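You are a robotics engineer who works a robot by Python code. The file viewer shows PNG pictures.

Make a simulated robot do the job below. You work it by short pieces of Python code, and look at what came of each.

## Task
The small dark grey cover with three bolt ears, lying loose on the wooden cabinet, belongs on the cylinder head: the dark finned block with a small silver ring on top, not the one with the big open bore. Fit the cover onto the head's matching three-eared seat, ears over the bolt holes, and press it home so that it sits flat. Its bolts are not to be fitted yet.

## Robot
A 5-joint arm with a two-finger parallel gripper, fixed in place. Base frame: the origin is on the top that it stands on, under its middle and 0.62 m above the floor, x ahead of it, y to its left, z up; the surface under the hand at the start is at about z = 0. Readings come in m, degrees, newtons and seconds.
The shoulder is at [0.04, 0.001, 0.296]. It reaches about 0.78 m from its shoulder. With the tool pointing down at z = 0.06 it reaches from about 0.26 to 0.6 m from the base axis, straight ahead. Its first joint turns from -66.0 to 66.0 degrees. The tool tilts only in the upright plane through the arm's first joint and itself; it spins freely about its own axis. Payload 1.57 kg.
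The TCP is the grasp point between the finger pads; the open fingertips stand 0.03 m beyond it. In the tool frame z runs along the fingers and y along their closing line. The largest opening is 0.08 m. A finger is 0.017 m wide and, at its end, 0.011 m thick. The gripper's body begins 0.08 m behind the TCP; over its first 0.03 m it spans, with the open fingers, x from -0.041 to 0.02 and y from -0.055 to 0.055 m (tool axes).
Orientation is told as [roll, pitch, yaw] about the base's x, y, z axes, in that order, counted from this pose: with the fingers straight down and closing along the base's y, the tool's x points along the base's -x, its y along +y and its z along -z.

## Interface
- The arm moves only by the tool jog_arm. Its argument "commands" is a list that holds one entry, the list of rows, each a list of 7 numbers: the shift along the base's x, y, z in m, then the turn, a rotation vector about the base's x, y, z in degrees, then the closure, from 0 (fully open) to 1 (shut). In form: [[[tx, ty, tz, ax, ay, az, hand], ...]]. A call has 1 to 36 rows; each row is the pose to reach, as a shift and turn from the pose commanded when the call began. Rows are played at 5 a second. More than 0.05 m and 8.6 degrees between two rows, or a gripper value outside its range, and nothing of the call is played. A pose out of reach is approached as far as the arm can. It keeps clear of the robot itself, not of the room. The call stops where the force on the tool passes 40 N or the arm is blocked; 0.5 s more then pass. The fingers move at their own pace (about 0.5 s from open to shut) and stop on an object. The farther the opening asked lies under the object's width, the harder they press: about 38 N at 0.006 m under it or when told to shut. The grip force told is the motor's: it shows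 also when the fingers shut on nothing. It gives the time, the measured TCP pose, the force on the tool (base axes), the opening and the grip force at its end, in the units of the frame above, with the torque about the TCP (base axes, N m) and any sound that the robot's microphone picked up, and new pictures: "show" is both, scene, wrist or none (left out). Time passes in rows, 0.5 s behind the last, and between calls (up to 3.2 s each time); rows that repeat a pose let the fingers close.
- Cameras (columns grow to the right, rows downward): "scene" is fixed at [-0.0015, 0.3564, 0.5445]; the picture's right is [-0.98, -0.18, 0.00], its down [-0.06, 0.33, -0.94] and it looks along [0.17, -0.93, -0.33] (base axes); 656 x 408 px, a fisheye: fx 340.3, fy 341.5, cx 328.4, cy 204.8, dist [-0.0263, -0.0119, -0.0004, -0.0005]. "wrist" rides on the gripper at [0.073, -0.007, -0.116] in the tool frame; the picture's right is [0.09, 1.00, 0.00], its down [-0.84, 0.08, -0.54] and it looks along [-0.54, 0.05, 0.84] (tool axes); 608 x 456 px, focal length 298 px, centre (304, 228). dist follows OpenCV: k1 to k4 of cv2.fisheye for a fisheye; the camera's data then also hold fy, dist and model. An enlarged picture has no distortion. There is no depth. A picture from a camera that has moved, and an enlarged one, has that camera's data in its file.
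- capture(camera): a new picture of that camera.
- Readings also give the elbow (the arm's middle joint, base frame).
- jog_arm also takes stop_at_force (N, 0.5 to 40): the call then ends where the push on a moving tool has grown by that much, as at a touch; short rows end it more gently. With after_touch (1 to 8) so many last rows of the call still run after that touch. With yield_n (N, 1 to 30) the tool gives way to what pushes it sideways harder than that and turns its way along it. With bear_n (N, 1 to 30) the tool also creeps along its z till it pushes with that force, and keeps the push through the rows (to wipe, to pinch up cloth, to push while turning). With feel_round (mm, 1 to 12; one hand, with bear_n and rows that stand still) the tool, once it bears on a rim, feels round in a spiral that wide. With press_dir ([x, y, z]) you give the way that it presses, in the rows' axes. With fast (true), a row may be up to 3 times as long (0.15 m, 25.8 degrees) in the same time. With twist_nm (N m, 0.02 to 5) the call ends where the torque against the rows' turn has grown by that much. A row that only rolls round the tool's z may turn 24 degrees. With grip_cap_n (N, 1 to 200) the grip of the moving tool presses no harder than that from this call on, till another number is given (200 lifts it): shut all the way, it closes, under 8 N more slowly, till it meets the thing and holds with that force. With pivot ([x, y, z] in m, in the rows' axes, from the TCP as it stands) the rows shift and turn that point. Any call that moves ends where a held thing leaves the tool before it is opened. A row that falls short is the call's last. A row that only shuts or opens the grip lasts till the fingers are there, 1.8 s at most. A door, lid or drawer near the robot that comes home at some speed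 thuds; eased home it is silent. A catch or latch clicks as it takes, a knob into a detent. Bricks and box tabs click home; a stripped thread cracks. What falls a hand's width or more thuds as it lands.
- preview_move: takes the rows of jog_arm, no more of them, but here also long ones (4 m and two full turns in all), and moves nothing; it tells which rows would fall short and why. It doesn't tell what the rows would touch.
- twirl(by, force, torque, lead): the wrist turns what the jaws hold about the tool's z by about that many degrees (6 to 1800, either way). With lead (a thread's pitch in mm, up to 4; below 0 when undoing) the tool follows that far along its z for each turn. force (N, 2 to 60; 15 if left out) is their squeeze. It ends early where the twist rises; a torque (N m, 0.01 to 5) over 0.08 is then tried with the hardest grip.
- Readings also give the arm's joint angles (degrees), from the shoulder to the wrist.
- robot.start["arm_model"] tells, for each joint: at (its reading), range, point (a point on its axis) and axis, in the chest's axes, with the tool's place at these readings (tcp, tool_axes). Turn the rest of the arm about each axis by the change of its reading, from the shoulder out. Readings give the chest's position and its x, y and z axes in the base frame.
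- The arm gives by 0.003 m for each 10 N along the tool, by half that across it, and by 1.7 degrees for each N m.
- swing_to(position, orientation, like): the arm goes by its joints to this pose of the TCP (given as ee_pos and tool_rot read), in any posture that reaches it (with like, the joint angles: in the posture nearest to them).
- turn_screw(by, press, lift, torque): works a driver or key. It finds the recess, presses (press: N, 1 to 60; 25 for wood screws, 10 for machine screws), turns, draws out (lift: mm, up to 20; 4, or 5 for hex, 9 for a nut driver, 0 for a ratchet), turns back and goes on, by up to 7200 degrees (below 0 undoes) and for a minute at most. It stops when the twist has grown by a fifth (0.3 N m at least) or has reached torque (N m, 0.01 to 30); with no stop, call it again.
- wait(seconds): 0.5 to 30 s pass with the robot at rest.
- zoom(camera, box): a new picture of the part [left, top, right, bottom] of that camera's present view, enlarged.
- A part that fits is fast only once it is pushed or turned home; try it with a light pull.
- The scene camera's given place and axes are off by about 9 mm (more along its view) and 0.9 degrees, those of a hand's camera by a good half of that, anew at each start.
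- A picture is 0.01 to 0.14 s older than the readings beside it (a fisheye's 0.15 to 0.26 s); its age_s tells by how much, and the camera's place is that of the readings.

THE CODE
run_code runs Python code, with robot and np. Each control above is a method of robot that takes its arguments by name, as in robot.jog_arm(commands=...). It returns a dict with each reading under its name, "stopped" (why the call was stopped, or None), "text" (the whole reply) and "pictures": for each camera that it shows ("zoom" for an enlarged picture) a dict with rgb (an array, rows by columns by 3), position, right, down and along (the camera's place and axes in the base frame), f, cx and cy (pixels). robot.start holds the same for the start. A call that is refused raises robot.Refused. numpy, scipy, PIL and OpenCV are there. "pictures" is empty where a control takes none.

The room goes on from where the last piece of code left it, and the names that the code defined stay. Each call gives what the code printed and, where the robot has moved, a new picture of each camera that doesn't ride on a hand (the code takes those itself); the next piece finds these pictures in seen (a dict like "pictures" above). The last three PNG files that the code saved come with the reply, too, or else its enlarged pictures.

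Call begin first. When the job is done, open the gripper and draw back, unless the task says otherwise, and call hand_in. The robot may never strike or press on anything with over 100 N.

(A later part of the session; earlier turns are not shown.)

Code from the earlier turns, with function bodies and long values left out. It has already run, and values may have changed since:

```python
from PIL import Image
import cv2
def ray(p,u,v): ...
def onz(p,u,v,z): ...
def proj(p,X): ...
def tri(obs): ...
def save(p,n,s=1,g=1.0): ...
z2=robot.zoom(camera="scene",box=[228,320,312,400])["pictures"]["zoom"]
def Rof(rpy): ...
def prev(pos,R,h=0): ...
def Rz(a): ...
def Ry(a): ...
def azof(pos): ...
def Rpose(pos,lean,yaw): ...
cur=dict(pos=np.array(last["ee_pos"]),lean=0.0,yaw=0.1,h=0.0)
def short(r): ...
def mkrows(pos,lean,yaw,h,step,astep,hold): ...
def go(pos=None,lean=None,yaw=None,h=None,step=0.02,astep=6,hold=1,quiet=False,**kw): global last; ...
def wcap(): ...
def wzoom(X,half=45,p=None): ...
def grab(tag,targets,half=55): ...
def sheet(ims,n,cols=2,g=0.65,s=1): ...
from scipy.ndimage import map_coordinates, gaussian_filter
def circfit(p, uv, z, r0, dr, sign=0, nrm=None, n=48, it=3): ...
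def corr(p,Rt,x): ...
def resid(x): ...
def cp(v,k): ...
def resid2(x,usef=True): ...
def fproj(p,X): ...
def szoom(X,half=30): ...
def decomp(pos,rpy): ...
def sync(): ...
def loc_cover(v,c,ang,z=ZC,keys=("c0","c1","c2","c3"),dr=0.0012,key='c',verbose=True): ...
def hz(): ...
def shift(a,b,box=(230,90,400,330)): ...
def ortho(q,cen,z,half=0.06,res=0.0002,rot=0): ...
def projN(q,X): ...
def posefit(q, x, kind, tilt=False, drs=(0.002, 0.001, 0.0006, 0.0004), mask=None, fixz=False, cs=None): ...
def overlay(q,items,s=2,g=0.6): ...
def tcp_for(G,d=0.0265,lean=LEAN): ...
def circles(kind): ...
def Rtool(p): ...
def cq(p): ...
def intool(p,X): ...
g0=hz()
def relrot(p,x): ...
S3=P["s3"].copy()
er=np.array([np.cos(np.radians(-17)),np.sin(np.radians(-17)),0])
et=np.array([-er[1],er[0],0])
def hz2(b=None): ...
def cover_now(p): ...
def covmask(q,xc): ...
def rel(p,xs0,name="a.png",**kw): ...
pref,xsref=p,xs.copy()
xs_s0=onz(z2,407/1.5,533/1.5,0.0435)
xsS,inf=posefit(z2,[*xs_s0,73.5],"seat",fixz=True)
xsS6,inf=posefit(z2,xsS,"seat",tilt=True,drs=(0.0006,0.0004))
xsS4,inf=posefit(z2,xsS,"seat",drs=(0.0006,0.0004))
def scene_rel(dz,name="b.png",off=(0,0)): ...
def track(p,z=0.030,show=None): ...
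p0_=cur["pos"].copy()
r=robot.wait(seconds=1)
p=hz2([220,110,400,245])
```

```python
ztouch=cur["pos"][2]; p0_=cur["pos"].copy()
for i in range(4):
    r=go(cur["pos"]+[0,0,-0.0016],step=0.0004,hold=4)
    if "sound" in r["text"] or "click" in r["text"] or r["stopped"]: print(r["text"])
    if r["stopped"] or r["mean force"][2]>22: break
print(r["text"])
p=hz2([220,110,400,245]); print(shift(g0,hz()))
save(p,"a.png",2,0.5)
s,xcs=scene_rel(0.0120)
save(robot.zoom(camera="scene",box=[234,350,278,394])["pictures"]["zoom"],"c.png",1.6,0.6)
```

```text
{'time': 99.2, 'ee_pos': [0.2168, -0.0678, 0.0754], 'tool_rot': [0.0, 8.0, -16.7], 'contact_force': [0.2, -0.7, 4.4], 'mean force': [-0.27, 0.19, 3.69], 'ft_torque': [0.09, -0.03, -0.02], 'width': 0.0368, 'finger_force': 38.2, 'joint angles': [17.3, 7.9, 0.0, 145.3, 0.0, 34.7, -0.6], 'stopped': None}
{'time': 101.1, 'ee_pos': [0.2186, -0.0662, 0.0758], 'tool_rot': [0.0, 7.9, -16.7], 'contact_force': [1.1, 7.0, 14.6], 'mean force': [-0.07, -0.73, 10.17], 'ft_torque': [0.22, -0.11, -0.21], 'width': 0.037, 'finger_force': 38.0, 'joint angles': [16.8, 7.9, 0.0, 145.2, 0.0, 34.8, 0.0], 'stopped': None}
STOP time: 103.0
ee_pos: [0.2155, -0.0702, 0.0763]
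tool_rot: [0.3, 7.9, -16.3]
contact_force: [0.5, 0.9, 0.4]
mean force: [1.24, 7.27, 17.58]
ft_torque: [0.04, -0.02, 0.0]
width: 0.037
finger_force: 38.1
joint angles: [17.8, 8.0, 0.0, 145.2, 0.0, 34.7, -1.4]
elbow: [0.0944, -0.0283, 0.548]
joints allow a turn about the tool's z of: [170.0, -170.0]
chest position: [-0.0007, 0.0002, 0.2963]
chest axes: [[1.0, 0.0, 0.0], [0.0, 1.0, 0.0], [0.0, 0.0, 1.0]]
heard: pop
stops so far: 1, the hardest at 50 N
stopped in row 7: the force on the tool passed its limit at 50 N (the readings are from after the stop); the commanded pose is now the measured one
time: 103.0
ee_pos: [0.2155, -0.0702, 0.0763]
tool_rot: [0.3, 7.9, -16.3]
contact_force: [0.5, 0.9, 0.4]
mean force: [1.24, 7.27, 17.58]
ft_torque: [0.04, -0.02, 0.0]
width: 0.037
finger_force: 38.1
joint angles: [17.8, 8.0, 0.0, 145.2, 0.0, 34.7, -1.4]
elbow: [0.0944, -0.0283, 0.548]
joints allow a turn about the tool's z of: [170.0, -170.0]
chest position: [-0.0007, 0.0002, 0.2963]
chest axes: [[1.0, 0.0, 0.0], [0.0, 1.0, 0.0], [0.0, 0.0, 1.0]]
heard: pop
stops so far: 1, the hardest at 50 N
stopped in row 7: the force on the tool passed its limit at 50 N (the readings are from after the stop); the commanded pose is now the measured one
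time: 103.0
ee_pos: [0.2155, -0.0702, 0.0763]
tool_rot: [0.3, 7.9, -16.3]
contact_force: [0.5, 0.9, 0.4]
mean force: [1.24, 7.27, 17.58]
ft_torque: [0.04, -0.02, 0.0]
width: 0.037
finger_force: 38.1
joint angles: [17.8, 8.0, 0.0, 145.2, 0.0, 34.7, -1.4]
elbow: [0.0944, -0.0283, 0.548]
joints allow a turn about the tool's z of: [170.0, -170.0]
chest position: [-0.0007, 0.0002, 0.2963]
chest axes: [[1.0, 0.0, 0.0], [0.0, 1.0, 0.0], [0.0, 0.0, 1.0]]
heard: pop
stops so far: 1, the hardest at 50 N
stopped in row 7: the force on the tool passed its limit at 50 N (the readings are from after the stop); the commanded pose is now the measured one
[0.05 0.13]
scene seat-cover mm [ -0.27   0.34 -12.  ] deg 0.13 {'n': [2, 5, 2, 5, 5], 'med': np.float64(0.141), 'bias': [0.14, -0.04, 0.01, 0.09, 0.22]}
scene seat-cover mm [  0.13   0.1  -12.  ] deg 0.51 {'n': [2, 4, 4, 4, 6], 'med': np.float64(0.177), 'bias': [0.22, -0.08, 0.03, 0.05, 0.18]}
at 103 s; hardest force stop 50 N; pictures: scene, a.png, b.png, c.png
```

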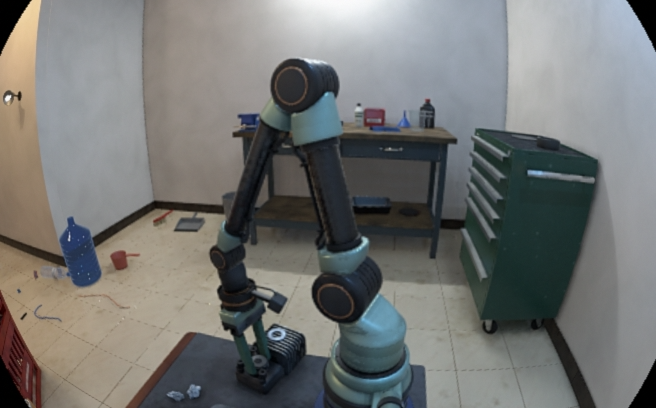

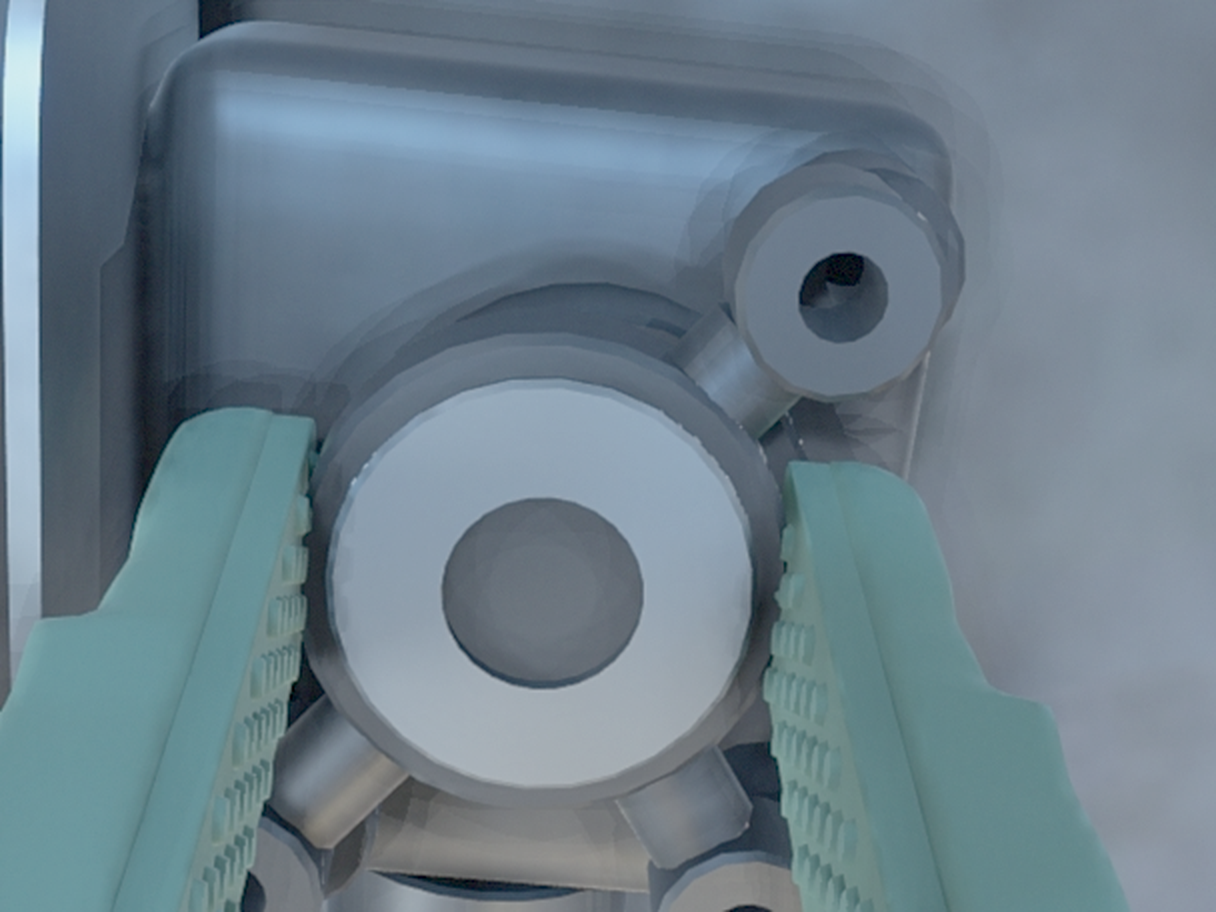

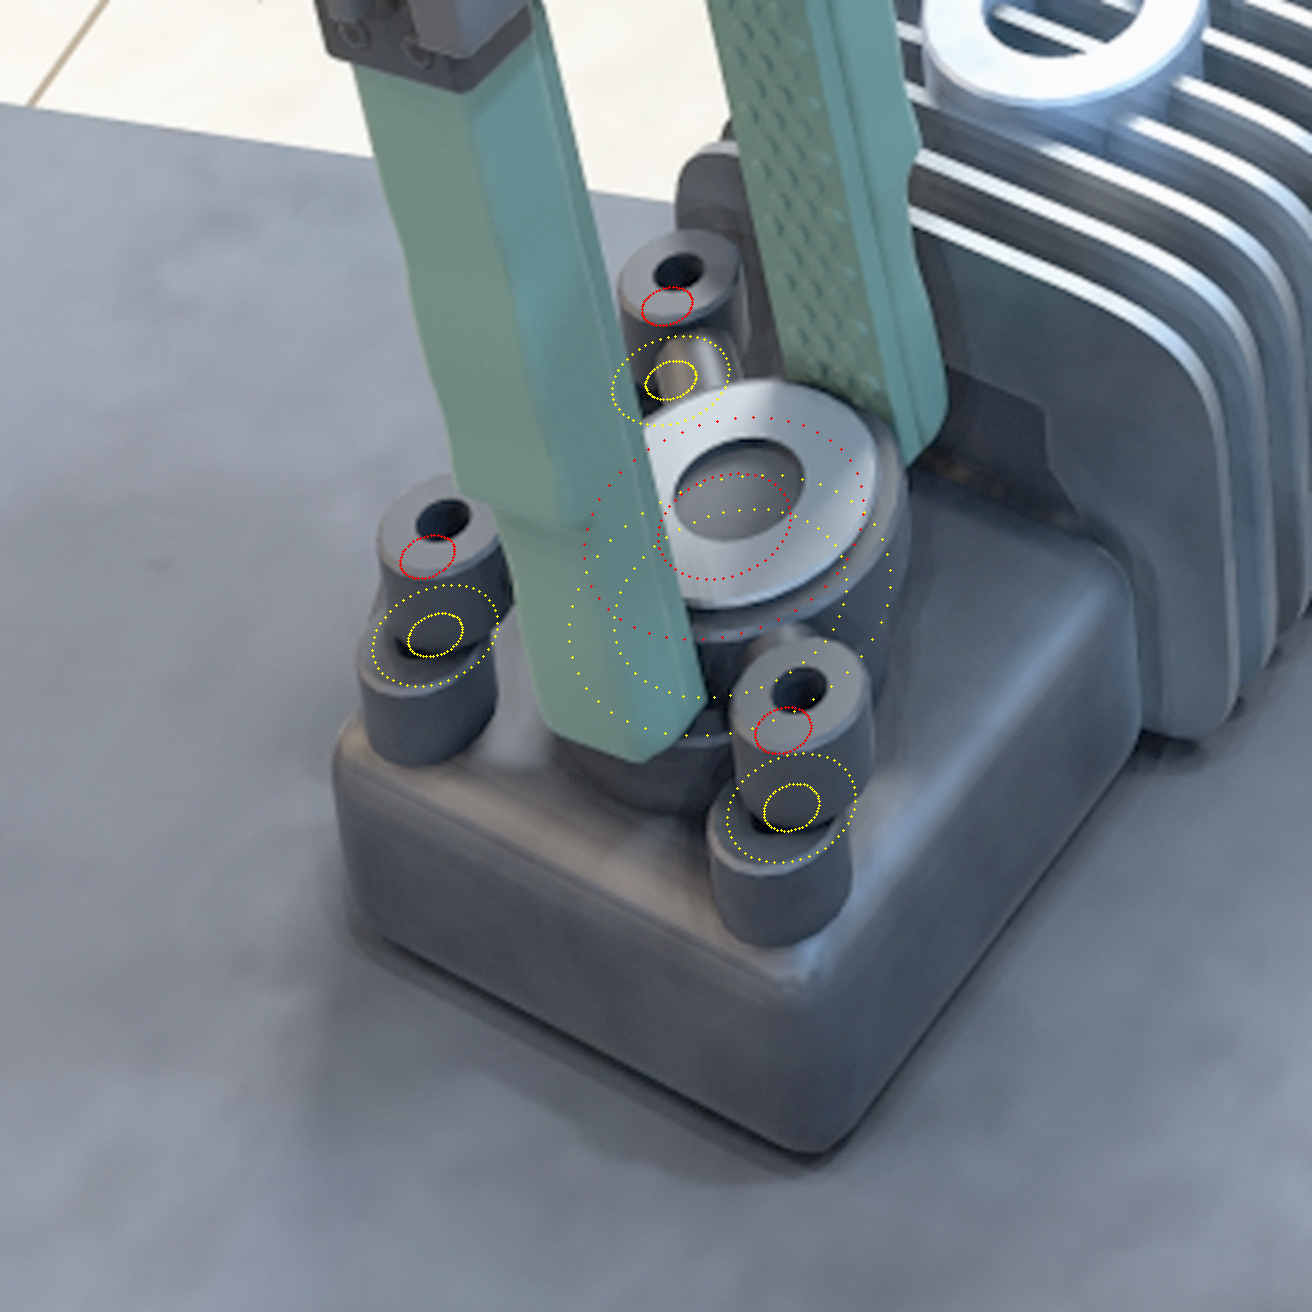

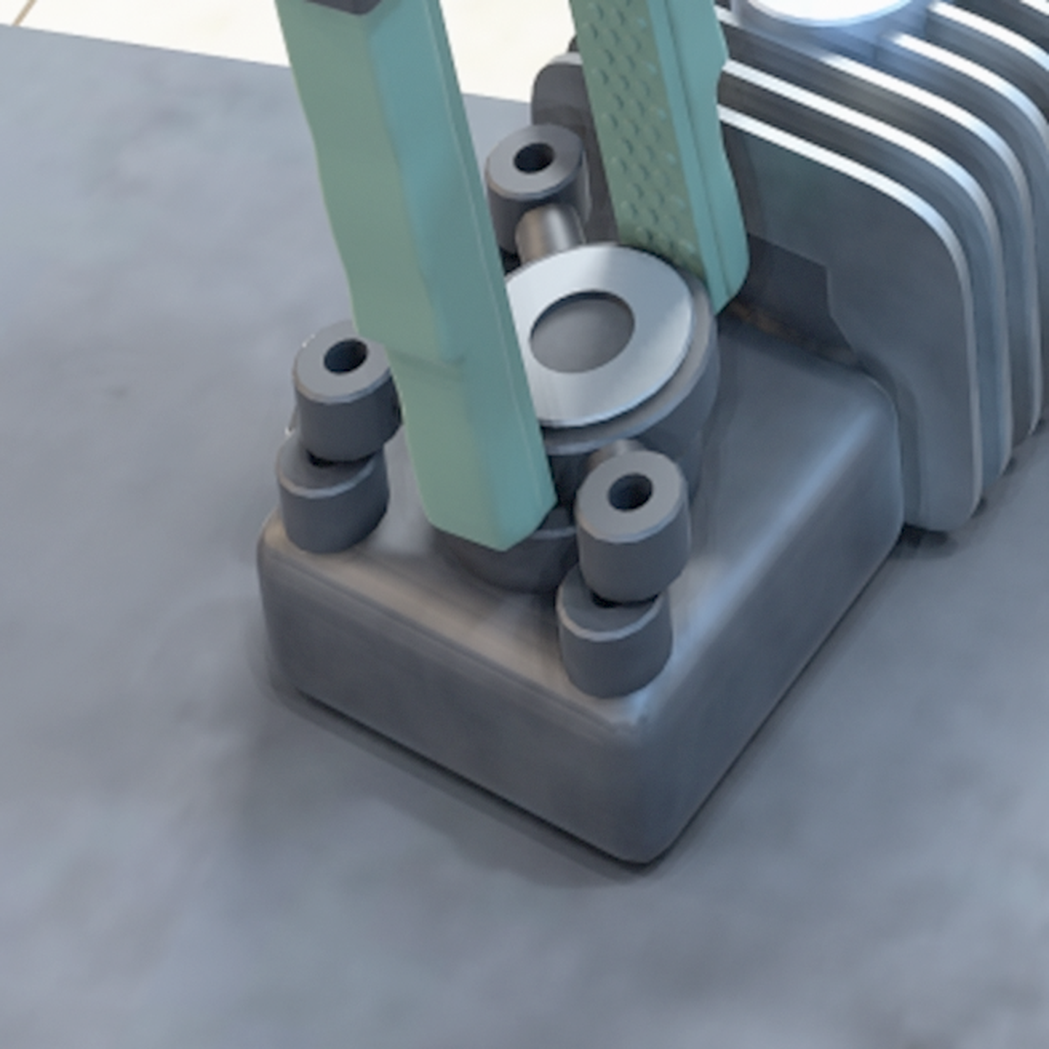

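```python
def short(r):
    print({k:r.get(k) for k in ("time","ee_pos","tool_rot","contact_force","mean force","ft_torque","width","finger_force","stopped")},[l for l in r["text"].split("\n") if l.startswith("heard")])
last=robot.wait(seconds=1); short(last); sync()
go(cur["pos"]+[0.0006,0.002,0.011],lean=8.0,step=0.001,hold=1,stop_at_force=6)
go(cur["pos"]+er*0.045+et*0.002,yaw=-16.4,step=0.003,hold=2)
gN=hz(); print(shift(g0,gN))
xg2,inf=posefit(cq(gN),cover_now(gN),"cover",tilt=True,drs=(0.001,0.0006,0.0004)); print(np.round(xg2-cover_now(gN),4),inf)
p=hz2([165,30,435,232])
xc,xs=rel(p,[S3[0]+0.002,S3[1]+0.001,S3[2],73.5],drs=(0.003,0.002,0.002,0.001,0.0006,0.0004))
s=szoom(S3+[0,0,0.01],30); save(s,"c.png",1.6,0.6)
```

```text
{'time': 104.0, 'ee_pos': [0.2155, -0.0707, 0.0763], 'tool_rot': [0.3, 7.9, -16.3], 'contact_force': [-0.8, -0.9, 1.7], 'mean force': [-0.17, 0.2, 1.14], 'ft_torque': [-0.02, 0.04, -0.02], 'width': 0.037, 'finger_force': 38.3, 'stopped': None} []
sync {'pos': array([ 0.2155, -0.0707,  0.0763]), 'lean': np.float64(7.90552970059495), 'yaw': np.float64(-16.323837532755668), 'h': 1.0} 0.04518924561206527
{'time': 106.8, 'ee_pos': [0.217, -0.0681, 0.0864], 'tool_rot': [0.2, 7.9, -16.2], 'contact_force': [0.3, -0.1, -0.6], 'mean force': None, 'ft_torque': [0.02, 0.0, 0.01], 'width': 0.037, 'finger_force': 37.7, 'stopped': None} []
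{'time': 110.5, 'ee_pos': [0.2618, -0.0794, 0.0861], 'tool_rot': [0.1, 7.8, -16.2], 'contact_force': [-1.0, -0.3, 0.3], 'mean force': [0.33, -0.39, -1.19], 'ft_torque': [0.0, 0.0, -0.01], 'width': 0.037, 'finger_force': 37.9, 'stopped': None} []
[0.19 0.06]
[-0.000e+00  0.000e+00  2.000e-04  5.000e-02  4.441e-01  1.104e-01] {'n': [8, 32, 31, 64, 47], 'med': np.float64(0.062), 'bias': [0.06, 0.03, 0.09, -0.03, 0.04]}
cover [0.257, -0.0785, 0.0674, 73.6594, 0.0081, 0.032] 
seat [0.2139, -0.065, 0.0433, 73.2348, 0.0, 0.0] {'n': [32, 0, 32, 64, 50, 50, 0, 59], 'med': np.float64(0.094), 'bias': [0.0, None, 0.03, -0.11, 0.03, -0.13, None, -0.11]}
seat-cover mm [-43.07  13.59 -24.14] deg -0.42
at 111 s; pictures: scene, a.png, c.png
```

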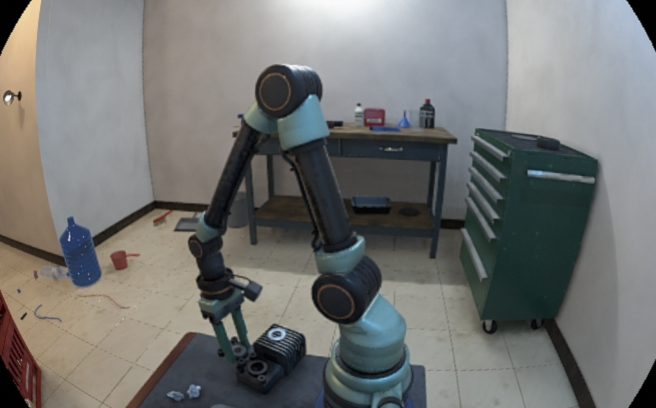

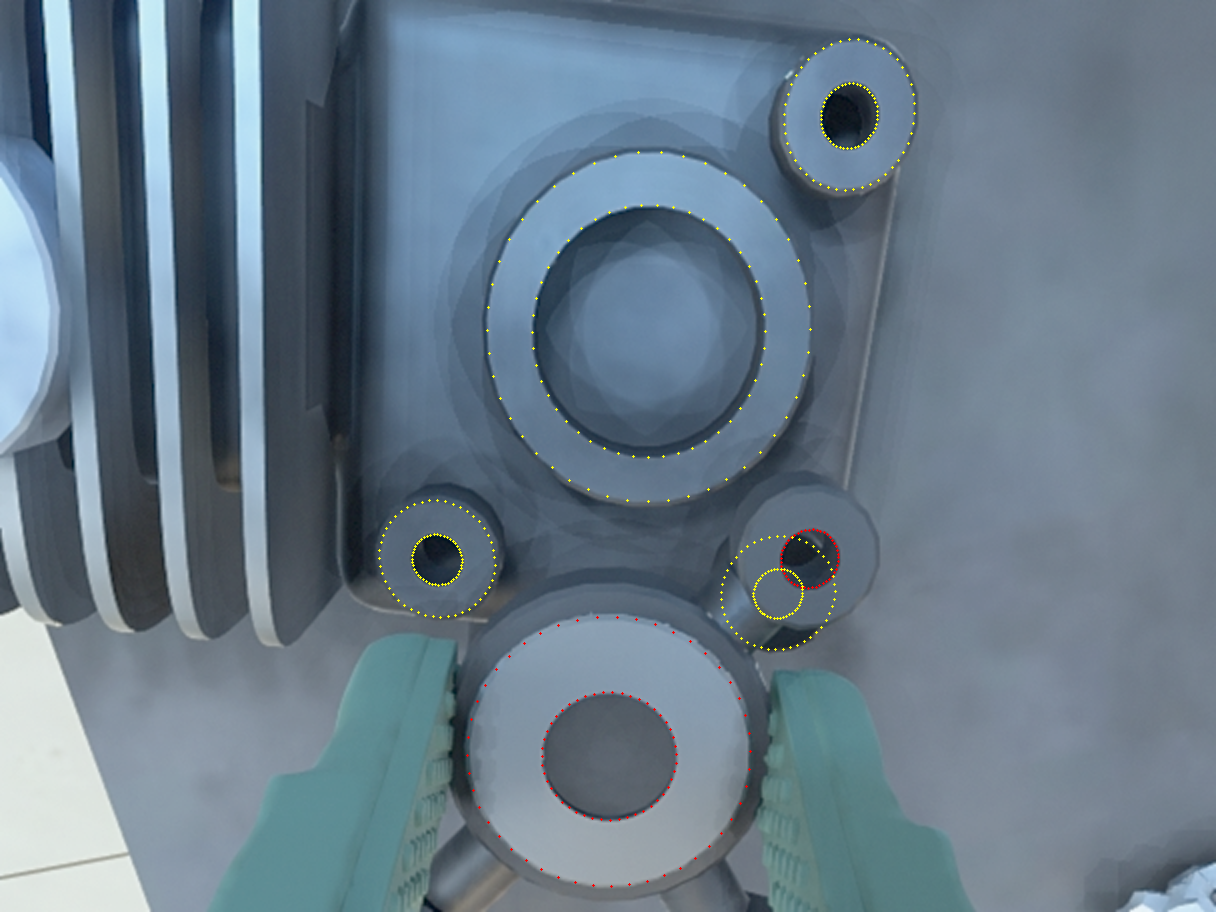

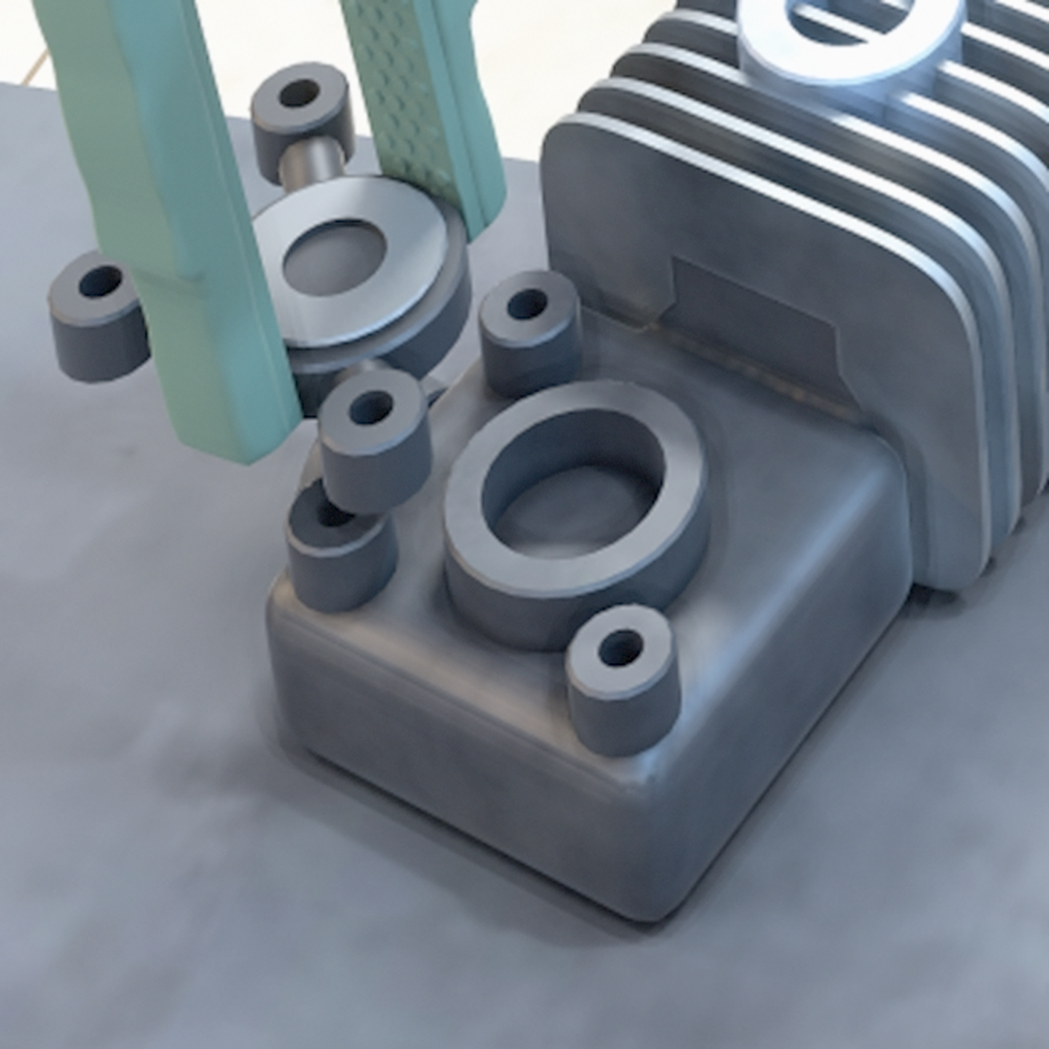

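```python
old=xsS.copy()
x0_=onz(s,575/1.6,486/1.6,0.0435)
xsS,inf=posefit(s,[*x0_,73.4],"seat",fixz=True); print(np.round(xsS,4),inf,"moved",np.round((xsS-old)[:4]*[1000,1000,1000,1],2))
xsS4=xsS.copy()
def scene_rel(dz,name="b.png",off=(0,0)):
    s=szoom(S3+[0,0,0.01],30); ref=xsS
    x,inf=posefit(s,[ref[0]+off[0],ref[1]+off[1],ref[2]+dz,ref[3]],"cover",fixz=True,drs=(0.0025,0.0015,0.001,0.0006,0.0004))
    d=(ref[:3]-x[:3])*1000; vd=ref[:2]-s["position"][:2]; vd/=np.linalg.norm(vd)
    print("scene seat-cover mm",np.round(d,2),"across/along view",round(d[0]*-vd[1]+d[1]*vd[0],2),round(d[:2]@vd,2),"deg",round(ref[3]-x[3],2),inf["n"],inf["med"])
    Image.fromarray(overlay(s,[(x,"cover",(255,0,0)),(ref,"seat",(255,255,0))])).save(name)
    return s,x
d=xs[:3]-xc[:3]; d[2]=0
go(cur["pos"]+d,yaw=cur["yaw"]-0.3,step=0.003,astep=1,hold=2,stop_at_force=5)
s,xcs=scene_rel(0.0243)
go(cur["pos"]+[0,0,-0.009],step=0.001,hold=3,stop_at_force=3)
s,xcs=scene_rel(0.0153)
p=hz2([220,110,400,245]); save(p,"a.png",2,0.5)
```

```text
[ 2.17500e-01 -7.51000e-02  4.35000e-02  7.33326e+01  0.00000e+00
  0.00000e+00] {'n': [31, 18, 31, 61, 59, 29, 1, 59], 'med': np.float64(0.094), 'bias': [-0.06, 0.1, -0.02, -0.1, 0.07, -0.03, 0.4, 0.0]} moved [ 1.47  0.55  0.   -0.37]
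{'time': 114.3, 'ee_pos': [0.2185, -0.0654, 0.0868], 'tool_rot': [0.1, 7.8, -16.8], 'contact_force': [0.9, -0.4, -0.9], 'mean force': [0.23, -0.41, -0.52], 'ft_torque': [0.03, -0.04, 0.0], 'width': 0.037, 'finger_force': 38.1, 'stopped': None} []
scene seat-cover mm [  0.14  -1.26 -24.3 ] across/along view -0.45 1.18 deg 0.09 [24, 32, 32, 63, 27] 0.094
{'time': 116.9, 'ee_pos': [0.2177, -0.0651, 0.0778], 'tool_rot': [0.1, 7.8, -16.8], 'contact_force': [-0.2, -0.4, -1.0], 'mean force': [-0.05, 0.15, -0.85], 'ft_torque': [0.03, -0.02, 0.01], 'width': 0.037, 'finger_force': 37.9, 'stopped': None} []
scene seat-cover mm [  0.2   -0.47 -15.3 ] across/along view -0.03 0.51 deg -0.0 [28, 30, 31, 64, 24] 0.095
at 117 s; pictures: scene, b.png, a.png
```

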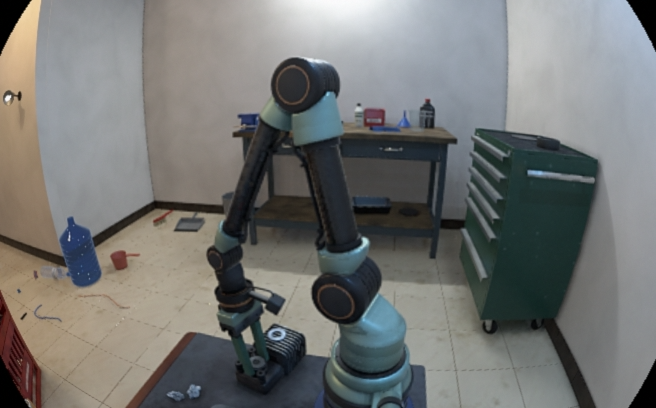

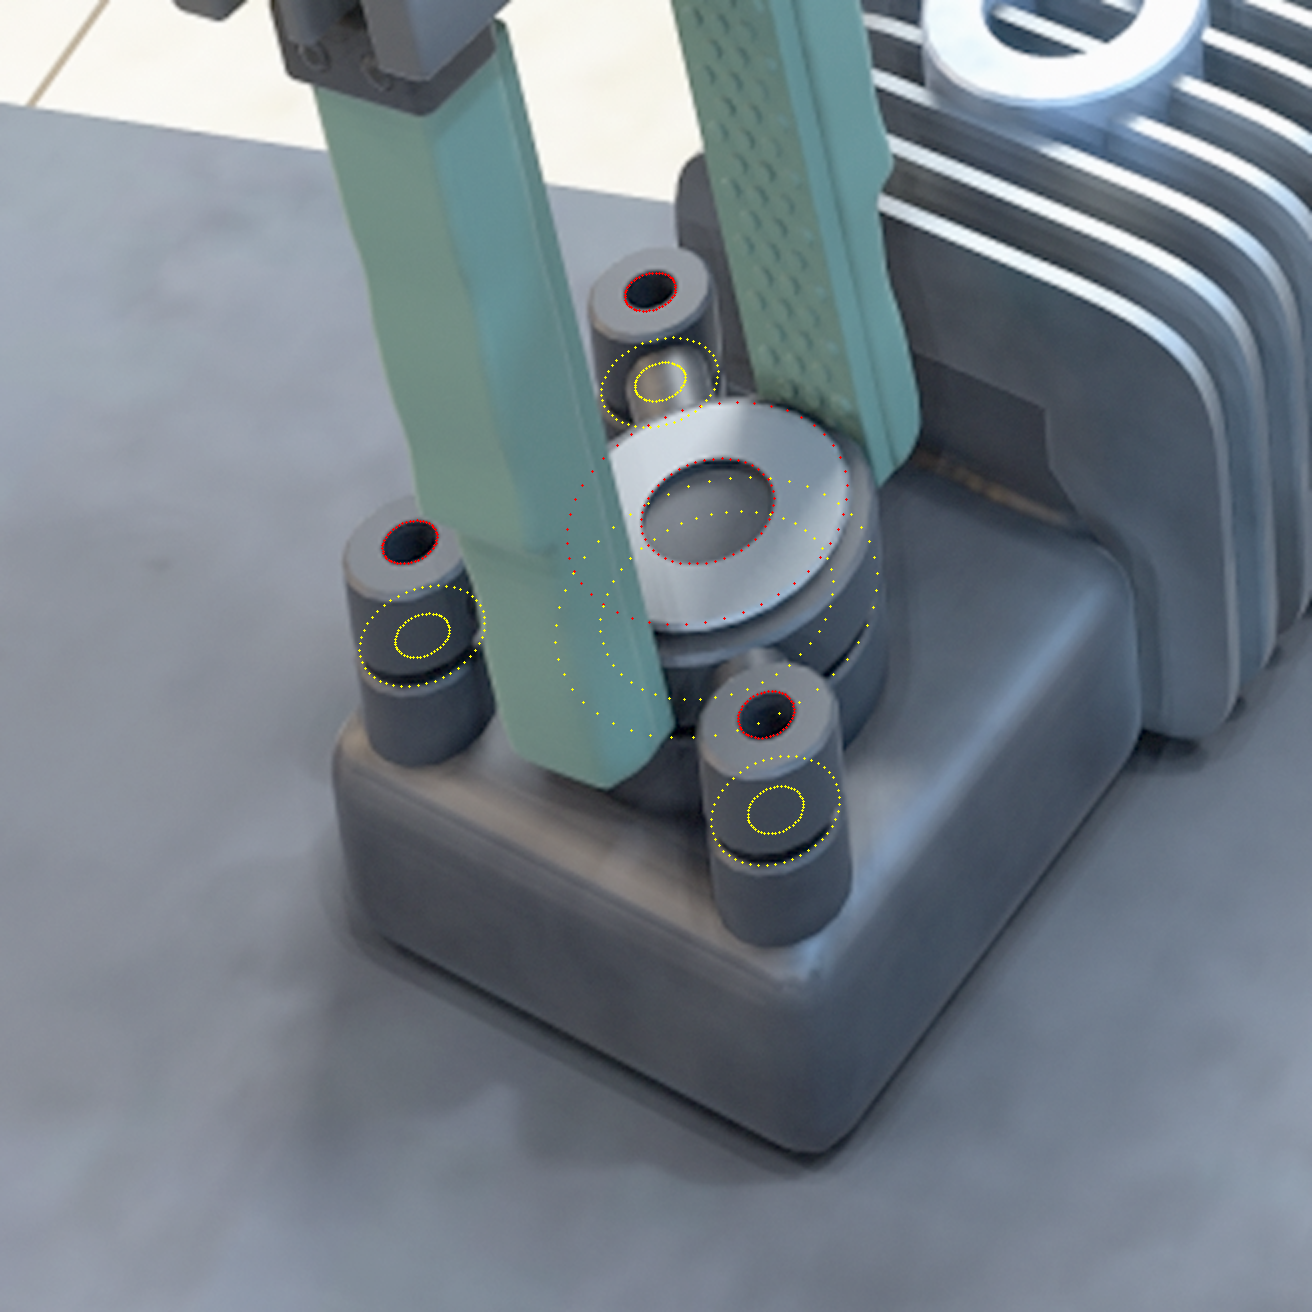

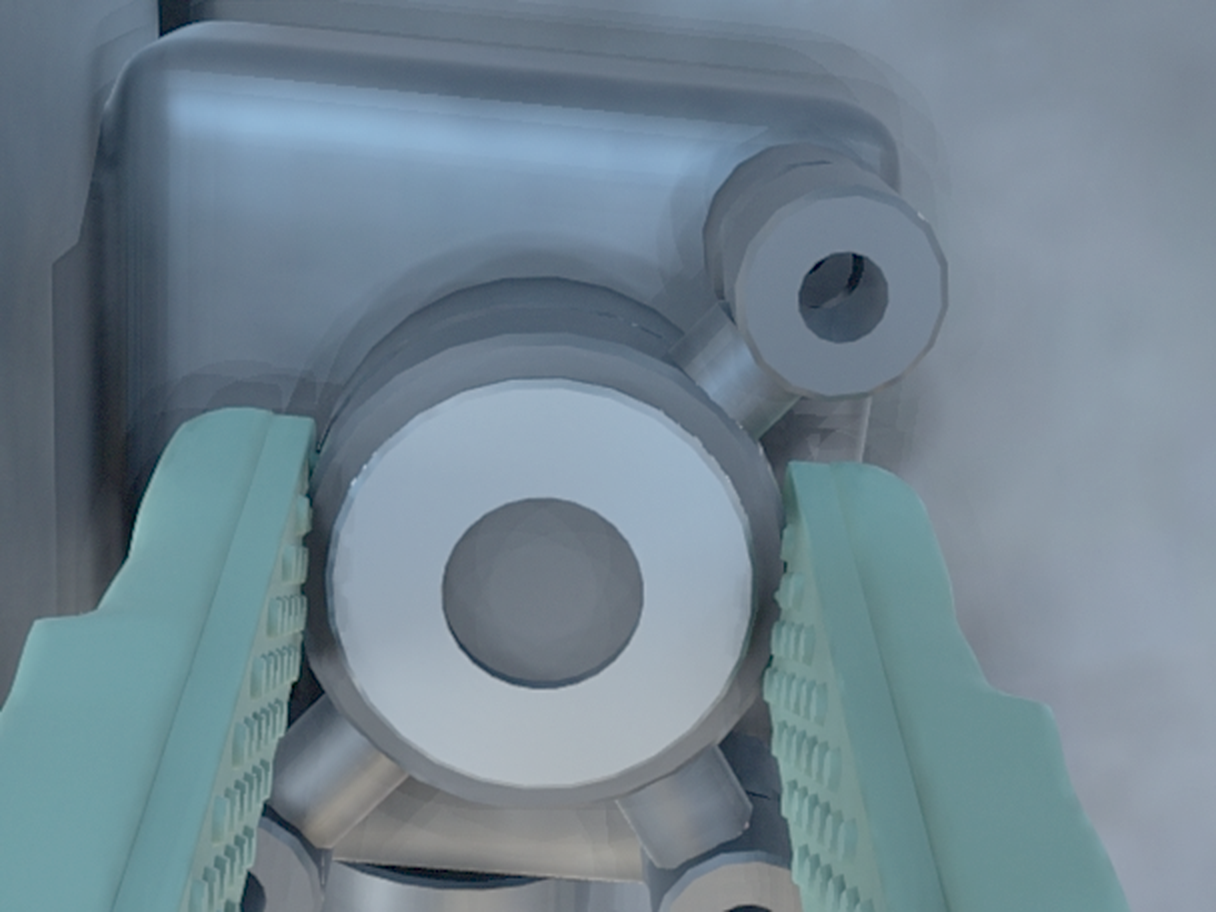

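```python
p0_=cur["pos"].copy()
r=go(cur["pos"]+[0,-0.0001,-0.006],step=0.0004,hold=0,stop_at_force=3)
if r["stopped"]: cur["pos"]=np.array([p0_[0],p0_[1],r["ee_pos"][2]])
r=robot.wait(seconds=0.5); short(r)
p=hz2([220,110,400,245]); save(p,"a.png",2,0.5)
s,xcs=scene_rel(0.0125)
save(robot.zoom(camera="scene",box=[234,350,278,394])["pictures"]["zoom"],"c.png",1.6,0.6)
```

```text
STOP time: 119.3
ee_pos: [0.2175, -0.065, 0.0759]
tool_rot: [0.1, 7.8, -16.9]
contact_force: [0.2, 1.1, 0.1]
ft_torque: [-0.02, 0.02, -0.01]
width: 0.0371
finger_force: 37.7
joint angles: [16.7, 7.9, 0.0, 145.3, 0.0, 34.6, 0.2]
elbow: [0.0959, -0.0305, 0.5465]
joints allow a turn about the tool's z of: [170.0, -170.0]
chest position: [-0.0007, 0.0002, 0.2963]
chest axes: [[1.0, 0.0, 0.0], [0.0, 1.0, 0.0], [0.0, 0.0, 1.0]]
stops so far: 1, the hardest at 50 N
stopped in row 9: the force on the tool changed by as much as was asked; the commanded pose now lies on the row's line, as far along as the tool got
{'time': 119.8, 'ee_pos': [0.2176, -0.0649, 0.0759], 'tool_rot': [0.1, 7.8, -16.8], 'contact_force': [-0.3, 0.5, 1.7], 'mean force': [-0.08, 0.11, 0.44], 'ft_torque': [-0.01, -0.01, 0.01], 'width': 0.0369, 'finger_force': 38.1, 'stopped': None} []
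scene seat-cover mm [ -0.17  -0.41 -12.5 ] across/along view -0.34 0.29 deg 0.06 [21, 29, 32, 64, 28] 0.111
at 120 s; pictures: scene, a.png, b.png, c.png
```

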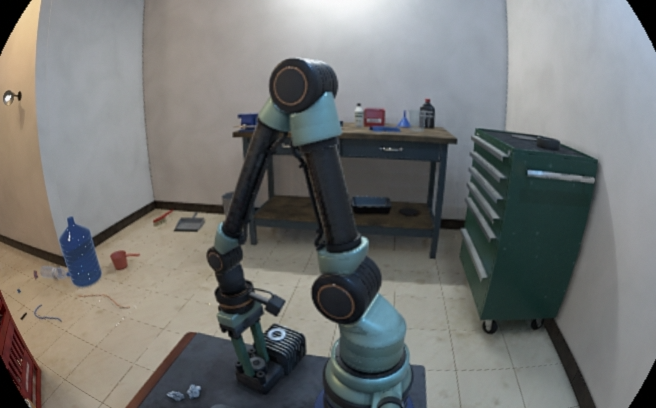

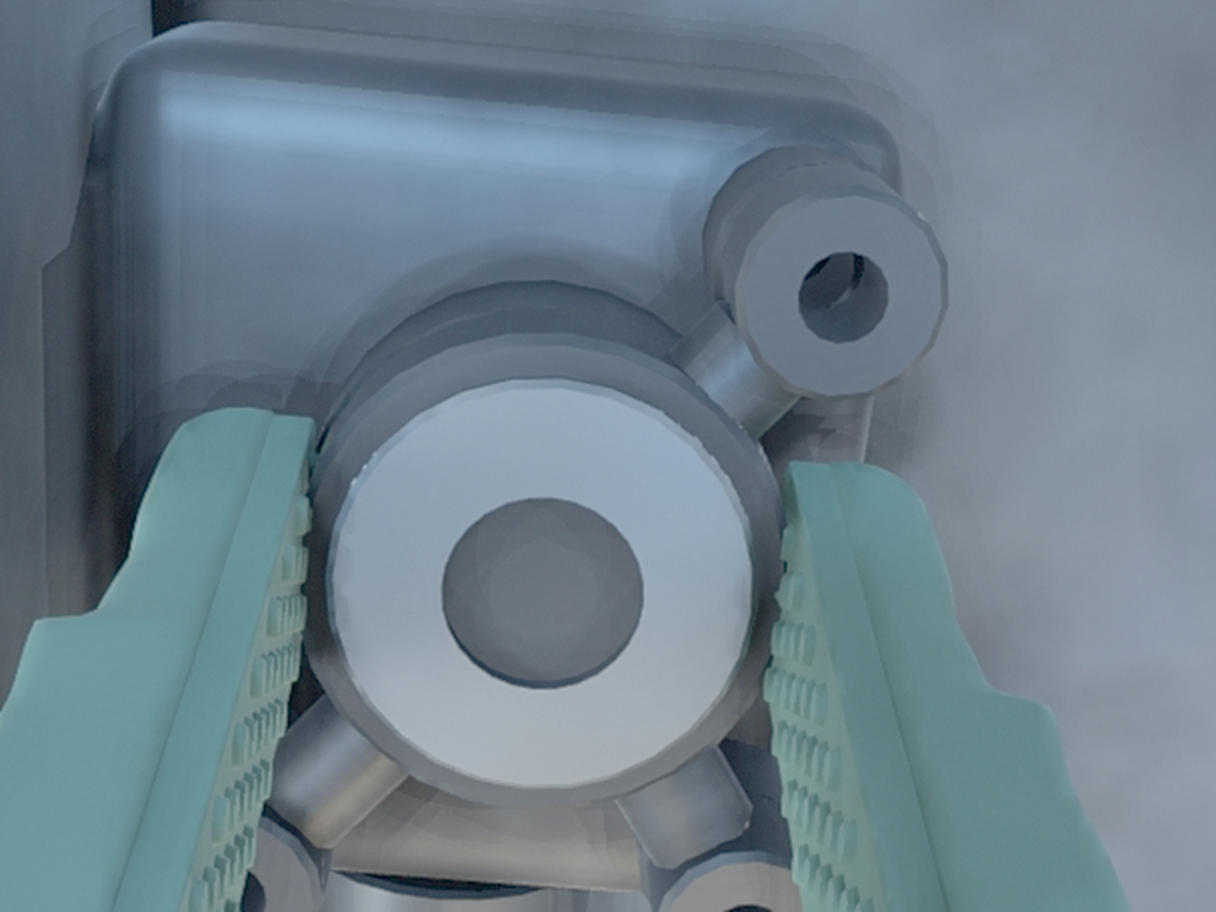

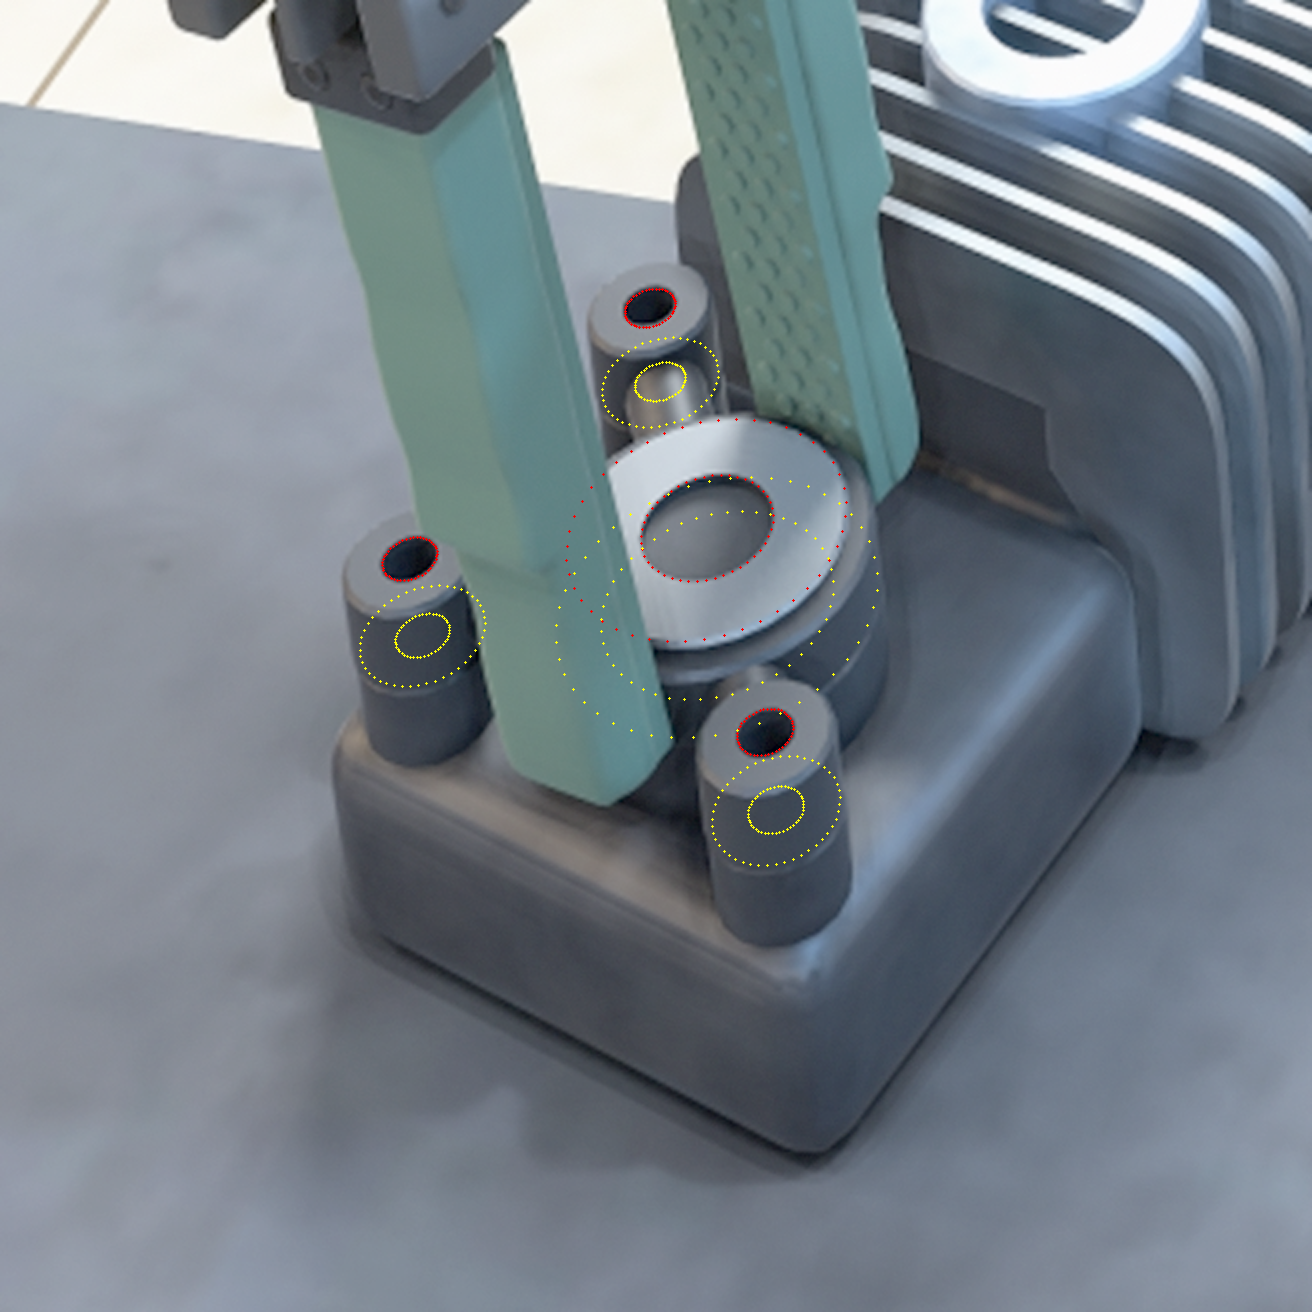

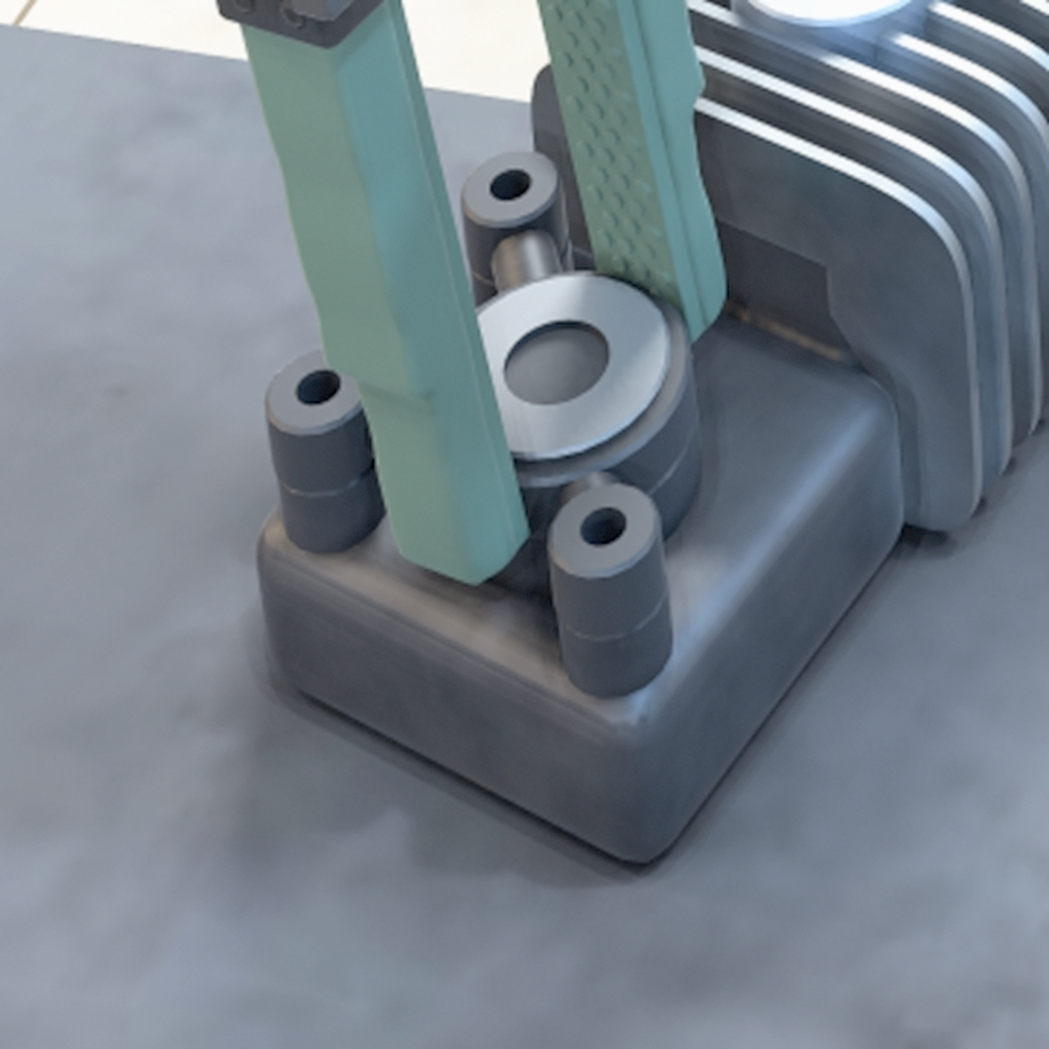

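```python
seat_tcp=cur["pos"].copy(); seat_yaw=cur["yaw"]
go(h=1-0.043/0.08,hold=4)
go(cur["pos"]+[0,0,0.022],step=0.002,hold=2,stop_at_force=4)
p=hz2([220,110,400,245]); save(p,"a.png",2,0.5)
xc0=cover_now(p); xcw,inf=posefit(cq(p),[*(xc0[:3]-[0,0,0.022]),xc0[3]],"cover"); print(np.round(xcw,4),inf, np.round((xcw[:3]-xc0[:3])*1000,2))
s,xcs=scene_rel(0.0125)
save(robot.zoom(camera="scene",box=[234,350,278,394])["pictures"]["zoom"],"c.png",1.6,0.6)
```

```text
{'time': 121.1, 'ee_pos': [0.2175, -0.0649, 0.0759], 'tool_rot': [0.1, 7.8, -16.8], 'contact_force': [-0.6, -0.8, 0.1], 'mean force': [0.14, 0.15, 0.2], 'ft_torque': [-0.01, -0.02, -0.02], 'width': 0.0429, 'finger_force': 0.0, 'stopped': None} []
{'time': 123.9, 'ee_pos': [0.218, -0.065, 0.0977], 'tool_rot': [0.1, 7.8, -16.8], 'contact_force': [0.7, -0.7, -0.7], 'mean force': [0.27, 0.05, 0.27], 'ft_torque': [0.03, -0.02, 0.02], 'width': 0.0429, 'finger_force': 0.1, 'stopped': None} []
[ 2.15800e-01 -6.54000e-02  5.71000e-02  7.30431e+01  0.00000e+00
  0.00000e+00] {'n': [28, 32, 32, 64, 48], 'med': np.float64(0.06), 'bias': [0.05, 0.04, 0.09, -0.03, 0.14]} [  0.04   0.49 -21.88]
scene seat-cover mm [ -0.04  -0.54 -12.5 ] across/along view -0.28 0.46 deg 0.02 [29, 32, 32, 64, 24] 0.093
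at 124 s; pictures: scene, a.png, b.png, c.png
```

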